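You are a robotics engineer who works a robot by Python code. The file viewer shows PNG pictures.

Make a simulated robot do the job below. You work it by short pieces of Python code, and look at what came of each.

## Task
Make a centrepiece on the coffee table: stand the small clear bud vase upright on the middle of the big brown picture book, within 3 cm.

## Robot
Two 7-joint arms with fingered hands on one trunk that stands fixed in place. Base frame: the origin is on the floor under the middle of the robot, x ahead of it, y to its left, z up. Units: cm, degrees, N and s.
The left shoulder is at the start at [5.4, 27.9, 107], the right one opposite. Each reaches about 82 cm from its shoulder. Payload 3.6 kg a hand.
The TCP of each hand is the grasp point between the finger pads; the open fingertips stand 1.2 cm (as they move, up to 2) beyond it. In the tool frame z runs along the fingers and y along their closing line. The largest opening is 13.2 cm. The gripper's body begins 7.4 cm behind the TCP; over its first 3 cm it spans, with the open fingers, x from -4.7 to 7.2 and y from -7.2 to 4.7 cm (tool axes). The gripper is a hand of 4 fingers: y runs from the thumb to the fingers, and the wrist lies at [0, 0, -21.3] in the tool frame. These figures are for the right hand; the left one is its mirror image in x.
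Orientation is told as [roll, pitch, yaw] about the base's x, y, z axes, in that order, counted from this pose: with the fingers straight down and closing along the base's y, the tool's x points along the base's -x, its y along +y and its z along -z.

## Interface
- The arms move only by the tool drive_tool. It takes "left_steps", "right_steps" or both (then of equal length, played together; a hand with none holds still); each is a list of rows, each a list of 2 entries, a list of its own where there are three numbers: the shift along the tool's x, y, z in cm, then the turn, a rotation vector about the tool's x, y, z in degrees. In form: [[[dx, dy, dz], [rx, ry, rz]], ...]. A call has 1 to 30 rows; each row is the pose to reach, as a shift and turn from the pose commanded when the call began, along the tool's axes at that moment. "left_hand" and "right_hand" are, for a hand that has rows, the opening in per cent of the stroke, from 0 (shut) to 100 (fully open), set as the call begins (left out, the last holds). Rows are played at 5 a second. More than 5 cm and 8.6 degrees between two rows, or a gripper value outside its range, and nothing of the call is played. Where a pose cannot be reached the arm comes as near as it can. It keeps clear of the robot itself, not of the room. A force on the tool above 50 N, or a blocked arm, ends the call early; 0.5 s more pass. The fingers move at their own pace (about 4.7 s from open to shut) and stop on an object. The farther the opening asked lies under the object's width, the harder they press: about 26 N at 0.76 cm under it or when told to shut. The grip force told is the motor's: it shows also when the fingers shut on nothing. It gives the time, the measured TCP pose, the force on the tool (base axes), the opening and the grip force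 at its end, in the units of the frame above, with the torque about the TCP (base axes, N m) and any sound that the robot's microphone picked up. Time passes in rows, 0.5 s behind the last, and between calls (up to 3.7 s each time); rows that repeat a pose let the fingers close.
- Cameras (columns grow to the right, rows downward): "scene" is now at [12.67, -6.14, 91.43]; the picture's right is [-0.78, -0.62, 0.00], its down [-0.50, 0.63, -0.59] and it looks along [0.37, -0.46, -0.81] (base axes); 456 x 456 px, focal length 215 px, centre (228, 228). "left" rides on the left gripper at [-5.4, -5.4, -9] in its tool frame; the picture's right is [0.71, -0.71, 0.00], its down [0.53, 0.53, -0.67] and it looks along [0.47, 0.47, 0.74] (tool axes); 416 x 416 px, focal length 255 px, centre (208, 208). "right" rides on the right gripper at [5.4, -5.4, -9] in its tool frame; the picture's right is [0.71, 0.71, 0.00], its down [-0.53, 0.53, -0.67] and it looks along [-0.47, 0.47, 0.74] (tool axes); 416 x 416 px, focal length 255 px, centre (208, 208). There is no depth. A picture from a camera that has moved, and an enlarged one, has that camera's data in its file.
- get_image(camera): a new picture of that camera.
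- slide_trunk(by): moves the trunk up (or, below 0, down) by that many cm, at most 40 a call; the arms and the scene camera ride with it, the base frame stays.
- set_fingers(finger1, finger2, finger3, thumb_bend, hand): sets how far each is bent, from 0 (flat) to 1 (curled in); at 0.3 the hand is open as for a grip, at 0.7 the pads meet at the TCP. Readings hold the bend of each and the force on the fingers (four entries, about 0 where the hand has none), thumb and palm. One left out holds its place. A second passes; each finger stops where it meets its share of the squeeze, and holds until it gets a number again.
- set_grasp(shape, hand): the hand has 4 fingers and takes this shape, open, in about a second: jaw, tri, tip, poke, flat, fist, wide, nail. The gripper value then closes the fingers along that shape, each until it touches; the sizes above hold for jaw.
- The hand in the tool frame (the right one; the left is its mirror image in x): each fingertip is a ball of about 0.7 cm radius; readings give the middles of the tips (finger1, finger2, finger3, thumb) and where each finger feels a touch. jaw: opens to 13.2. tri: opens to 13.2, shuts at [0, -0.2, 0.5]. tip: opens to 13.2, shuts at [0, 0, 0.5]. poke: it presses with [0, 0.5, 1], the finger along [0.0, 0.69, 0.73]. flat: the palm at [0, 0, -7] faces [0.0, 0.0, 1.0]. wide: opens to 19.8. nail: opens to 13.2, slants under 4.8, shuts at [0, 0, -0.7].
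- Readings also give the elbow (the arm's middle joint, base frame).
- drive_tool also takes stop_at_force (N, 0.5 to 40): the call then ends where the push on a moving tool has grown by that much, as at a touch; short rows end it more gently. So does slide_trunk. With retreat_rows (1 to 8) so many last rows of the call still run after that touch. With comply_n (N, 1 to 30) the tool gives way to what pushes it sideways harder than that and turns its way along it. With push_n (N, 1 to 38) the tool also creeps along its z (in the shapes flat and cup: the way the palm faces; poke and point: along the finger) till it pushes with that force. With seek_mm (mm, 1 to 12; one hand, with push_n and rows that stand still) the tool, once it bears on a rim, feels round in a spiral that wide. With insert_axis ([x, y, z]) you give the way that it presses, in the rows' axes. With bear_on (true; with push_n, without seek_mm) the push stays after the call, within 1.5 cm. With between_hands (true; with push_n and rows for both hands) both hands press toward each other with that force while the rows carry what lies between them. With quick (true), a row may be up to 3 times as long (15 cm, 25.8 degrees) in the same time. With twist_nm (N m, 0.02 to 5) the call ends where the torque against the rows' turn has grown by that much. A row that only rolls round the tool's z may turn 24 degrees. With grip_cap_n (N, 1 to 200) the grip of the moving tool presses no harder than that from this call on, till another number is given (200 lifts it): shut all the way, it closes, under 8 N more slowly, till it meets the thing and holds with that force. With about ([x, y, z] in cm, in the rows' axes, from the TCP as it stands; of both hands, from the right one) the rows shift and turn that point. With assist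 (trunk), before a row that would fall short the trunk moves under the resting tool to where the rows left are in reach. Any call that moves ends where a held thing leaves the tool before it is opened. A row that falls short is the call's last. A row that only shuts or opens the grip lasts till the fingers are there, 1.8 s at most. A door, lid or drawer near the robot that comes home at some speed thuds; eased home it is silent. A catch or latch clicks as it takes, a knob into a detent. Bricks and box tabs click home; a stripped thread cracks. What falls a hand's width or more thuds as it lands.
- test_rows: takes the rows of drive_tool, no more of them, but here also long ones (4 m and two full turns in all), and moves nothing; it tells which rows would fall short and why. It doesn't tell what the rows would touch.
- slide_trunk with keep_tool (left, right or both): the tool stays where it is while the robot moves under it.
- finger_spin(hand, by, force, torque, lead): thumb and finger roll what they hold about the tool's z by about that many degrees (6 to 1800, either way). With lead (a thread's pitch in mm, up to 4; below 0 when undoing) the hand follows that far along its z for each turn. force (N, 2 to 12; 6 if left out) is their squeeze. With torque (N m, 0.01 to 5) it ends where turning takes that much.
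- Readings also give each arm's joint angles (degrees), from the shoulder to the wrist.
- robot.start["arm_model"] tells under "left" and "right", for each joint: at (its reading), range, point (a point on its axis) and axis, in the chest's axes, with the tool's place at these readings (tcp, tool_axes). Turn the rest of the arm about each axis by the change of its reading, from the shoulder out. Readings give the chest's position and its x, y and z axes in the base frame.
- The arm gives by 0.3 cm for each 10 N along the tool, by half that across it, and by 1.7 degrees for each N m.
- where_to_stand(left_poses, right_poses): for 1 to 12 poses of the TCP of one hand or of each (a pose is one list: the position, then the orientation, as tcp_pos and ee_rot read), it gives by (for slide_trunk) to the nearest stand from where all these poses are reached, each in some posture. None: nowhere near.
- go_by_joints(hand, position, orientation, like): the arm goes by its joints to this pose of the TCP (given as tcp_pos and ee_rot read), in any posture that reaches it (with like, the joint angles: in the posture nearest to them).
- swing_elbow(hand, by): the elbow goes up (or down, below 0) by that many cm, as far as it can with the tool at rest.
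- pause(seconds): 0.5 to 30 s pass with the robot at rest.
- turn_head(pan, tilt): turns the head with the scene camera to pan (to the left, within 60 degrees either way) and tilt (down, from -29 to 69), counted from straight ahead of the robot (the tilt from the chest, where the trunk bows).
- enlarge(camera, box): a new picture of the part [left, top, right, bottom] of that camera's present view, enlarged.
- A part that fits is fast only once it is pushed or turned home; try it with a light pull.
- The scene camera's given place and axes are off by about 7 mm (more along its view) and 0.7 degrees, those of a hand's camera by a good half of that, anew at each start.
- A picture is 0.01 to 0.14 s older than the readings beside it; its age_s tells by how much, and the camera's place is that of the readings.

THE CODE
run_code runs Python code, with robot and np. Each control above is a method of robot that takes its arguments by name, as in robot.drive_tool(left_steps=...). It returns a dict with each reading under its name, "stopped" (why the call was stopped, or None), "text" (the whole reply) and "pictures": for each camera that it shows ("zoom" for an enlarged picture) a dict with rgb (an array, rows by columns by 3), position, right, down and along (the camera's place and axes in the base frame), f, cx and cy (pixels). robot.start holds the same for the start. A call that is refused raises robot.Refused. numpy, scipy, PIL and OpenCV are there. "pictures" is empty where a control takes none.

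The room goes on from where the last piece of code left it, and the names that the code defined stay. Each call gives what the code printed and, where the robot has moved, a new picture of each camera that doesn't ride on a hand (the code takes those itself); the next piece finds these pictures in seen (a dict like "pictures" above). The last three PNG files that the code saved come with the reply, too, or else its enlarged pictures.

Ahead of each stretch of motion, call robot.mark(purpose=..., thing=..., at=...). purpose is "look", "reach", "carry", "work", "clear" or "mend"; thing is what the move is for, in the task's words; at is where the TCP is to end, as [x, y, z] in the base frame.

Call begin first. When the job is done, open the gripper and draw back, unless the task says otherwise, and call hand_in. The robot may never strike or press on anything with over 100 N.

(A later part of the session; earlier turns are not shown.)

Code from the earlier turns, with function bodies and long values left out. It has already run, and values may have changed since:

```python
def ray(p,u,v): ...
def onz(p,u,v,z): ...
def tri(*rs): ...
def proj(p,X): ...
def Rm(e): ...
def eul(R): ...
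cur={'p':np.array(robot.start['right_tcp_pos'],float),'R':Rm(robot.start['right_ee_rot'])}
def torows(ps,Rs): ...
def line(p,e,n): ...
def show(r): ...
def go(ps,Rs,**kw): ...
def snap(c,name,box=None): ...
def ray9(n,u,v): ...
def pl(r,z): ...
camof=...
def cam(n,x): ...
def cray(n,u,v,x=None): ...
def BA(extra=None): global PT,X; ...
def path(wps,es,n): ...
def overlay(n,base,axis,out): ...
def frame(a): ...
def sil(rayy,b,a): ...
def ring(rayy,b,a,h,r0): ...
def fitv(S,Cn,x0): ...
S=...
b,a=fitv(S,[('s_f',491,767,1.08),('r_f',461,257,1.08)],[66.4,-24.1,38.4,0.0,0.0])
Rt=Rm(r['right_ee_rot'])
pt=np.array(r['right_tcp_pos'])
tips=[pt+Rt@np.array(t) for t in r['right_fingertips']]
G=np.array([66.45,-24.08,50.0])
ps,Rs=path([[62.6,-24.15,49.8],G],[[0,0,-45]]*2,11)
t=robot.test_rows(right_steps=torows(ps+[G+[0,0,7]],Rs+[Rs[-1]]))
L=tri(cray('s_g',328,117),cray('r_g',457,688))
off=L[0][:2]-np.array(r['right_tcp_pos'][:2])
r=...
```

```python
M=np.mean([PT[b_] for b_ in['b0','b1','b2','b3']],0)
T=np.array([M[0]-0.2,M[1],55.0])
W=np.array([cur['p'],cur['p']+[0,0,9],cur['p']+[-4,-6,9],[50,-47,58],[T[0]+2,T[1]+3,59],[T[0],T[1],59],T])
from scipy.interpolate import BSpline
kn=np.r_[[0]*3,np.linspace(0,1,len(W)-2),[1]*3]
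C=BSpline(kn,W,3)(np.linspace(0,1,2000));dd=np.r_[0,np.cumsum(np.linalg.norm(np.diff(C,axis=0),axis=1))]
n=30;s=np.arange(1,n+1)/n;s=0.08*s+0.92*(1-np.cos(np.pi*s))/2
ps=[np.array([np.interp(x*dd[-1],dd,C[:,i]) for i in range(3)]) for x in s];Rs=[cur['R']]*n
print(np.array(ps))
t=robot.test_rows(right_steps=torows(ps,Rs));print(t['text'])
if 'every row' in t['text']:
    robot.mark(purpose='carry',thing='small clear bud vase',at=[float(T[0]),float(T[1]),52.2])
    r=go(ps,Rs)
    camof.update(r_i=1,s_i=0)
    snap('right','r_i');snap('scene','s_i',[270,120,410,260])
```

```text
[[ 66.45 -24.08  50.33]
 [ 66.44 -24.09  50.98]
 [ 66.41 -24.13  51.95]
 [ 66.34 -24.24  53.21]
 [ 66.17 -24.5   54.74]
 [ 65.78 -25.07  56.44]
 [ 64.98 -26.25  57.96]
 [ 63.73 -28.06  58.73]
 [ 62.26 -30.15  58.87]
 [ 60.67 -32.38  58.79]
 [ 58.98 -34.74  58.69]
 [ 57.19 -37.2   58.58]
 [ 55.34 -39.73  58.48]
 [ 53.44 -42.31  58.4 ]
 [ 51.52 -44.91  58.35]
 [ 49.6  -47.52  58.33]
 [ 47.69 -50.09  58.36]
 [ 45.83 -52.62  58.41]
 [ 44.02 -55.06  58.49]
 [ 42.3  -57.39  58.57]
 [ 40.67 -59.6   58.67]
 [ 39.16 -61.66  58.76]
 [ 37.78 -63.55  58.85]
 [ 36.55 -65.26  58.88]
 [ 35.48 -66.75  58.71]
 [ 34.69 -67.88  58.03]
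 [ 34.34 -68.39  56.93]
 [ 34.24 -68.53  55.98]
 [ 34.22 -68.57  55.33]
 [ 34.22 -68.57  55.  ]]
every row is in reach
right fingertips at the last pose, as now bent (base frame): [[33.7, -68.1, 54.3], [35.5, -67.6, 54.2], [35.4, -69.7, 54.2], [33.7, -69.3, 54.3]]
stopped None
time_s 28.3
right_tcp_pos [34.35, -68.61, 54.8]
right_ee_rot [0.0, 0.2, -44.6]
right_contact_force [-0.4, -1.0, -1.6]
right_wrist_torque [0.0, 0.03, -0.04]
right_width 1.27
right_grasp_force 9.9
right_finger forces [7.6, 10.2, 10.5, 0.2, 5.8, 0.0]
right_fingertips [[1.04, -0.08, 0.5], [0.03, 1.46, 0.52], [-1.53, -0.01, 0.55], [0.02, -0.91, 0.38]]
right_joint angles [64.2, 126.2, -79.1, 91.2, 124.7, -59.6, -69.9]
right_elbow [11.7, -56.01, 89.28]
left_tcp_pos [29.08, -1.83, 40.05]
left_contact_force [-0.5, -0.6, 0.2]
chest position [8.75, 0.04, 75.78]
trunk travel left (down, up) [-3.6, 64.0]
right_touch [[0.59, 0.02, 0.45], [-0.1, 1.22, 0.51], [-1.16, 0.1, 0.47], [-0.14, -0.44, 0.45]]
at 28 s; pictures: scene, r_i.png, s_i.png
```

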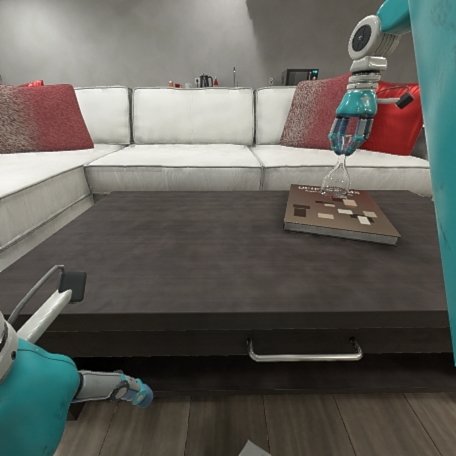

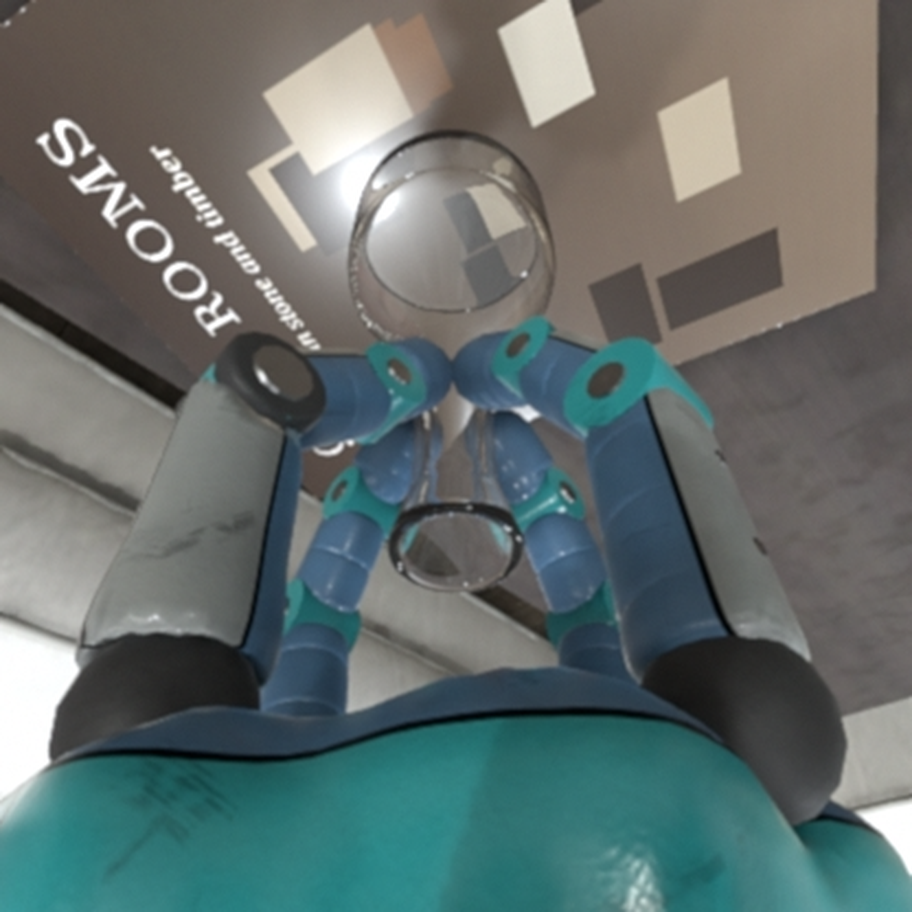

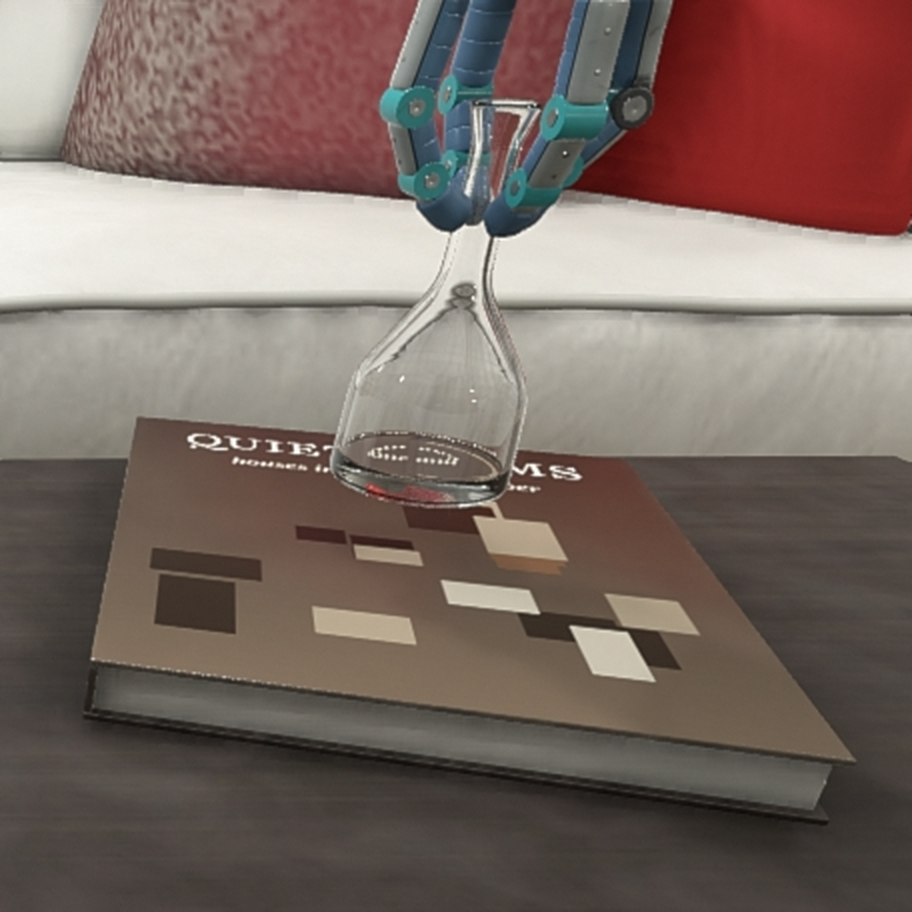

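```python
print('flo',tri(cray('s_i',420,460),cray('r_i',450,225)))
print('lip',tri(cray('s_i',506,104),cray('r_i',456,546)))
print('b0',tri(cray('s_i',91,659),cray('r_i',877,289)))
print('w',tri(cray('s_i',447,602),cray('r_i',595,94)),tri(cray('s_i',314,632),cray('r_i',742,175)))
C=np.array([pl(cray('s_i',u,v),40.6) for u,v in [(91,659),(137,417),(622,457),(856,761)]]);print(C,C.mean(0))
```

```text
flo (array([ 34.36, -68.68,  44.28]), [np.float64(0.21396034045970855), np.float64(0.21396034045970738)])
lip (array([ 34.57, -68.59,  58.2 ]), [np.float64(0.057054238161283743), np.float64(0.05705423816129162)])
b0 (array([ 38.2 , -49.44,  40.63]), [np.float64(0.03059555803974828), np.float64(0.030595558039739703)])
w (array([ 30.75, -63.52,  40.68]), [np.float64(0.04564577686948577), np.float64(0.045645776869492685)]) (array([ 33.39, -57.28,  40.66]), [np.float64(0.08190384710101341), np.float64(0.08190384710102316)])
[[ 38.18 -49.47  40.6 ]
 [ 52.09 -76.95  40.6 ]
 [ 31.02 -88.09  40.6 ]
 [ 16.79 -60.25  40.6 ]] [ 34.52 -68.69  40.6 ]
at 28 s; pictures: none, as the robot has not moved
```

```python
robot.mark(purpose='carry',thing='small clear bud vase',at=[34.3,-68.6,52.2])
dz=[0.4,0.9,1.4,1.8,2.1,2.3,2.45,2.6,2.72,2.84,2.96,3.08,3.2]
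r=go([cur['p']-[0,0,d] for d in dz],[cur['R']]*len(dz),stop_at_force=3)
camof.update(r_j=1,s_j=0)
snap('right','r_j');snap('scene','s_j',[290,145,380,235])
```

```text
stopped stopped in row 11 (right hand): the force on the tool changed by as much as was asked; the commanded pose now lies on the row's line, as far along as the tool got
time_s 30.9
right_tcp_pos [34.41, -68.76, 52.13]
right_ee_rot [0.0, 0.2, -44.6]
right_contact_force [0.3, 0.3, -0.4]
right_wrist_torque [-0.05, 0.0, 0.02]
right_width 1.21
right_grasp_force 10.4
right_finger forces [6.7, 10.3, 9.8, 0.0, 6.3, 0.0]
right_fingertips [[1.04, -0.08, 0.5], [0.03, 1.46, 0.52], [-1.53, -0.01, 0.55], [0.02, -0.91, 0.38]]
right_joint angles [63.2, 123.7, -81.3, 90.7, 124.6, -55.7, -70.0]
right_elbow [12.65, -56.22, 88.61]
left_tcp_pos [29.08, -1.82, 40.04]
left_contact_force [-0.5, -0.1, 0.6]
chest position [8.75, 0.05, 75.78]
trunk travel left (down, up) [-3.6, 64.0]
right_touch [[0.49, 0.07, 0.51], [-0.11, 1.16, 0.46], [-1.17, 0.1, 0.55], [-0.1, -0.49, 0.4]]
at 31 s; pictures: scene, r_j.png, s_j.png
```

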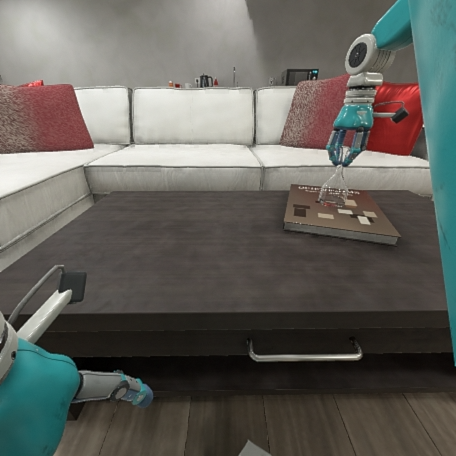

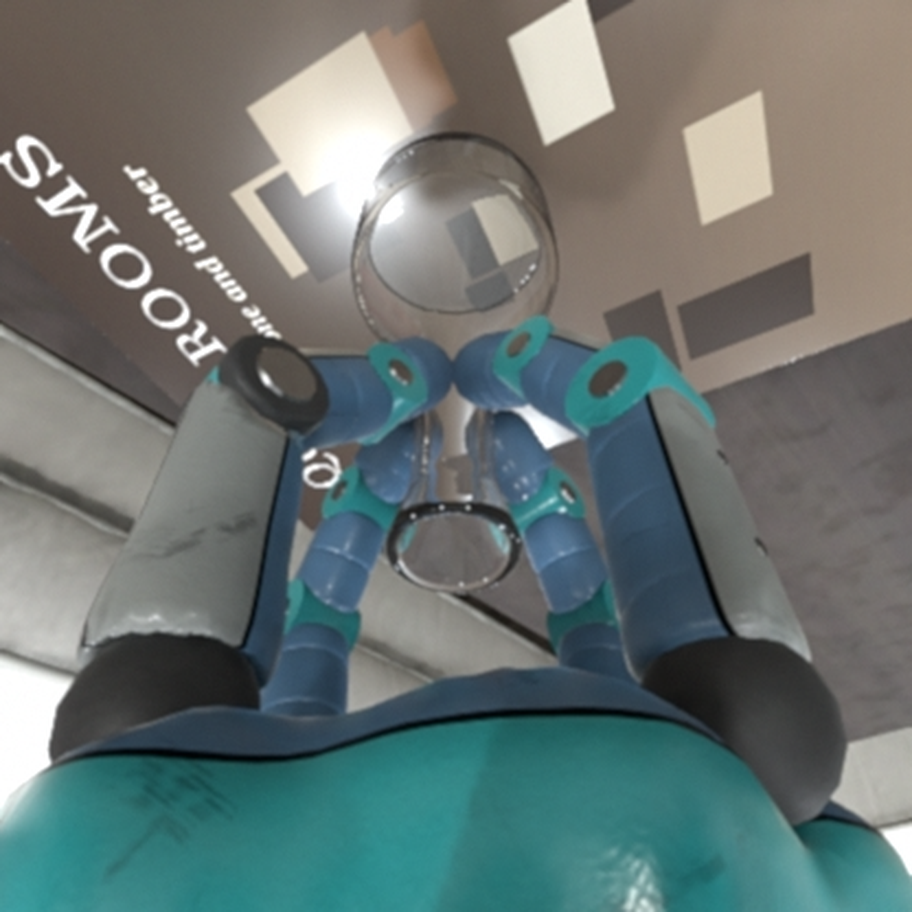

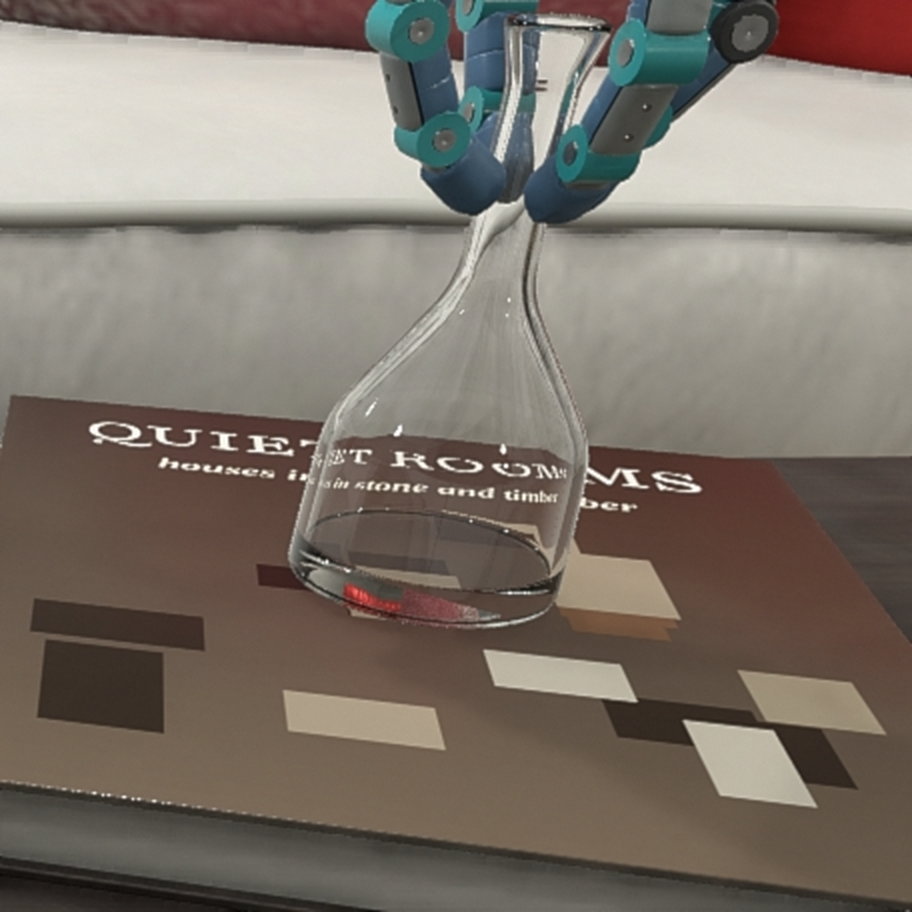

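```python
E=cur['p']+[-3,7,14]
ps,Rs=path([cur['p']+[0,0,8],E],[eul(cur['R'])]*2,11)
t=robot.test_rows(right_steps=torows(ps,Rs));print(t['text'])
if 'every row' in t['text']:
    robot.mark(purpose='clear',thing='small clear bud vase',at=[float(x) for x in E])
    r=go([cur['p']]*2,[cur['R']]*2,right_hand=55)
    if r['right_width']>5 and max(r['right_finger forces'])<0.5:
        r=go(ps,Rs,right_hand=100)
    camof.update(r_k=1,s_k=0)
    snap('right','r_k');snap('scene','s_k',[270,120,410,260])
```

```text
every row is in reach
right fingertips at the last pose, as now bent (base frame): [[30.7, -61.0, 65.7], [32.4, -60.6, 65.7], [32.4, -62.7, 65.7], [30.7, -62.3, 65.8]]
stopped None
time_s 32.4
right_tcp_pos [34.31, -68.76, 52.13]
right_ee_rot [0.0, 0.2, -44.6]
right_contact_force [0.0, 0.6, 0.3]
right_wrist_torque [0.0, -0.04, 0.01]
right_width 7.2
right_grasp_force 0.0
right_finger forces [0.0, 0.1, 0.1, 0.0, 0.0, 0.0]
right_fingertips [[4.34, -0.02, 0.56], [0.02, 4.31, 0.48], [-4.33, -0.03, 0.48], [-0.05, -4.3, 0.38]]
right_joint angles [63.1, 123.7, -81.3, 90.9, 124.5, -55.6, -69.9]
right_elbow [12.65, -56.43, 88.29]
left_tcp_pos [29.08, -1.82, 40.05]
left_contact_force [0.3, -0.5, 0.2]
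chest position [8.74, 0.04, 75.78]
trunk travel left (down, up) [-3.6, 64.0]
left_mean force [0.13, 0.08, 0.13]
right_mean force [0.06, -0.03, 0.21]
stopped None
time_s 35.1
right_tcp_pos [31.13, -61.51, 66.06]
right_ee_rot [0.0, 0.2, -44.6]
right_contact_force [-0.6, 0.1, -0.2]
right_wrist_torque [-0.02, -0.02, 0.03]
right_width 13.08
right_grasp_force 0.1
right_finger forces [0.0, 0.0, 0.0, 0.0, 0.0, 0.1]
right_fingertips [[7.14, -0.01, 0.63], [0.05, 7.16, 0.49], [-7.21, -0.03, 0.54], [-0.05, -7.21, 0.53]]
right_joint angles [67.5, 144.1, -67.9, 107.4, 127.5, -71.1, -62.7]
right_elbow [5.37, -51.05, 95.23]
left_tcp_pos [29.08, -1.83, 40.04]
left_contact_force [-0.9, -1.0, -0.5]
chest position [8.74, 0.04, 75.78]
trunk travel left (down, up) [-3.6, 64.0]
at 35 s; pictures: scene, r_k.png, s_k.png
```

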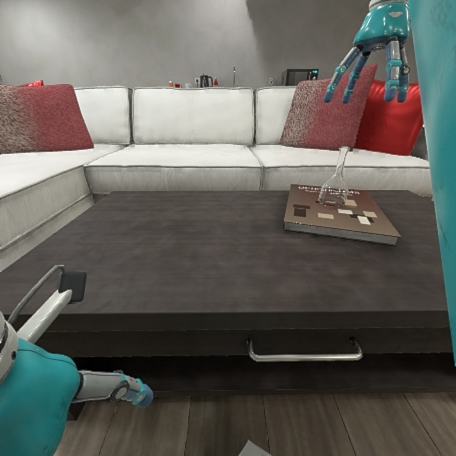

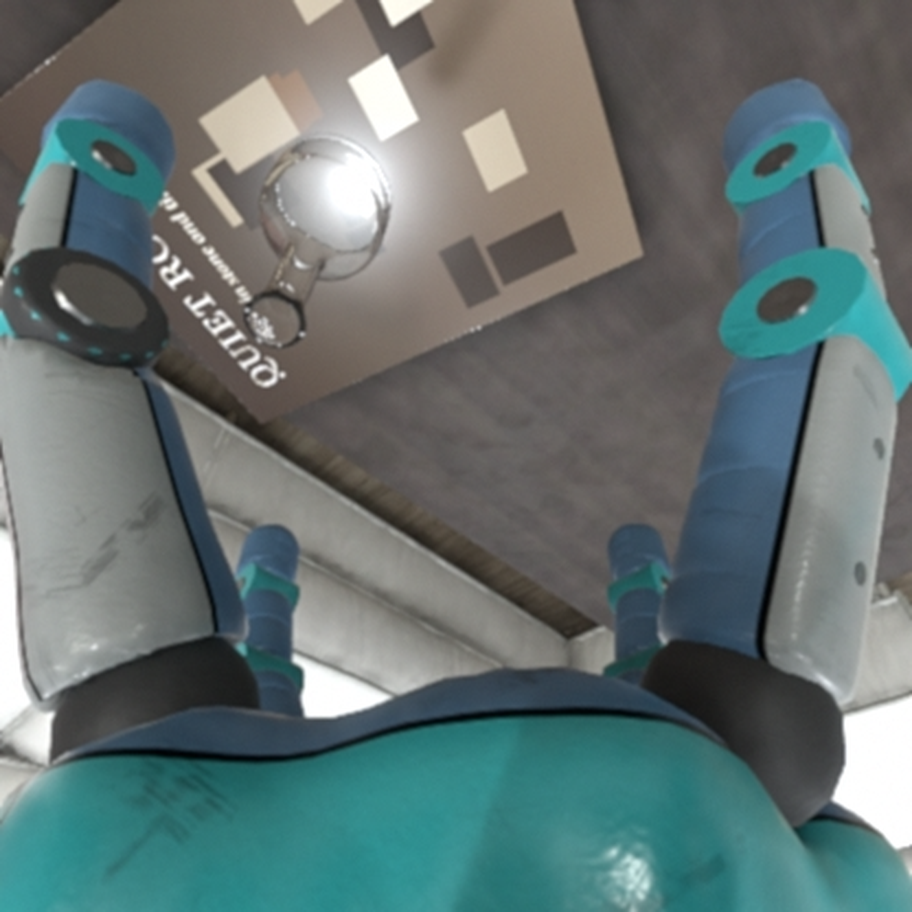

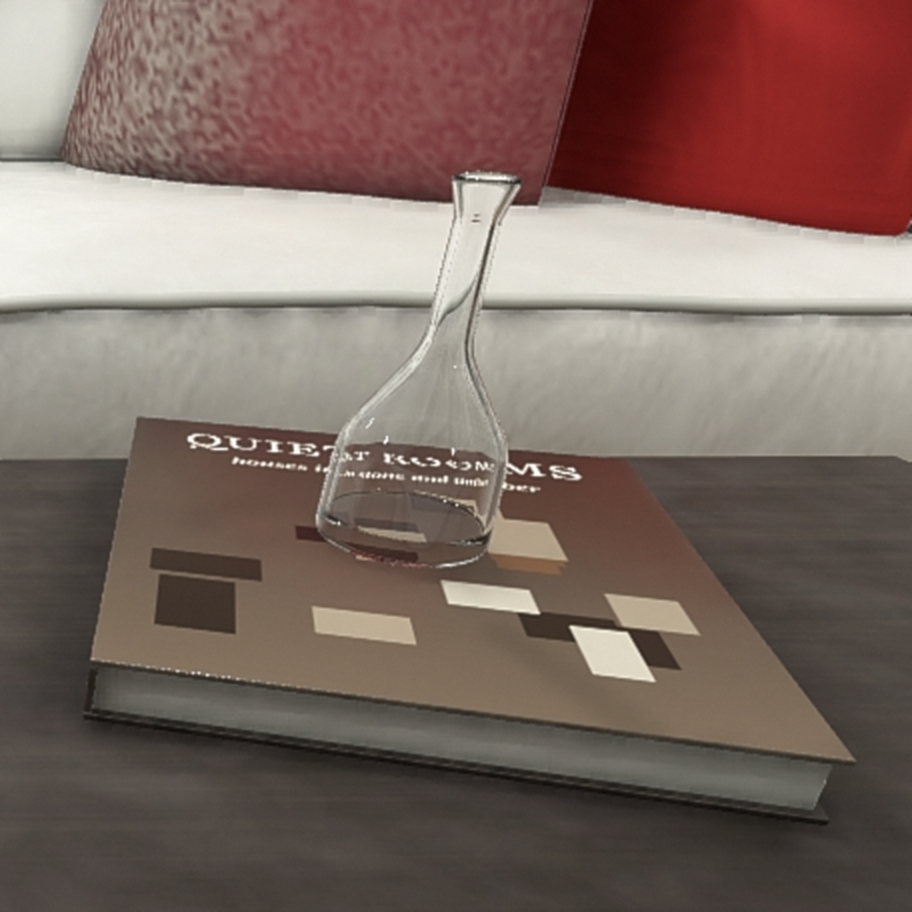

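```python
lip=tri(cray('s_k',487,178),cray('r_k',274,319));flo=tri(cray('s_k',405,518),cray('r_k',328,197))
print(lip,flo,C.mean(0),np.linalg.norm(flo[0][:2]-C.mean(0)[:2]))
```

```text
(array([ 34.53, -68.48,  55.61]), [np.float64(0.06903084516830839), np.float64(0.06903084516830128)]) (array([ 34.44, -68.6 ,  41.74]), [np.float64(0.12173517238080539), np.float64(0.12173517238079794)]) [ 34.52 -68.69  40.6 ] 0.11644726300093516
at 35 s; pictures: none, as the robot has not moved
```

Request:
hand_in()

```text
Handed in.
```

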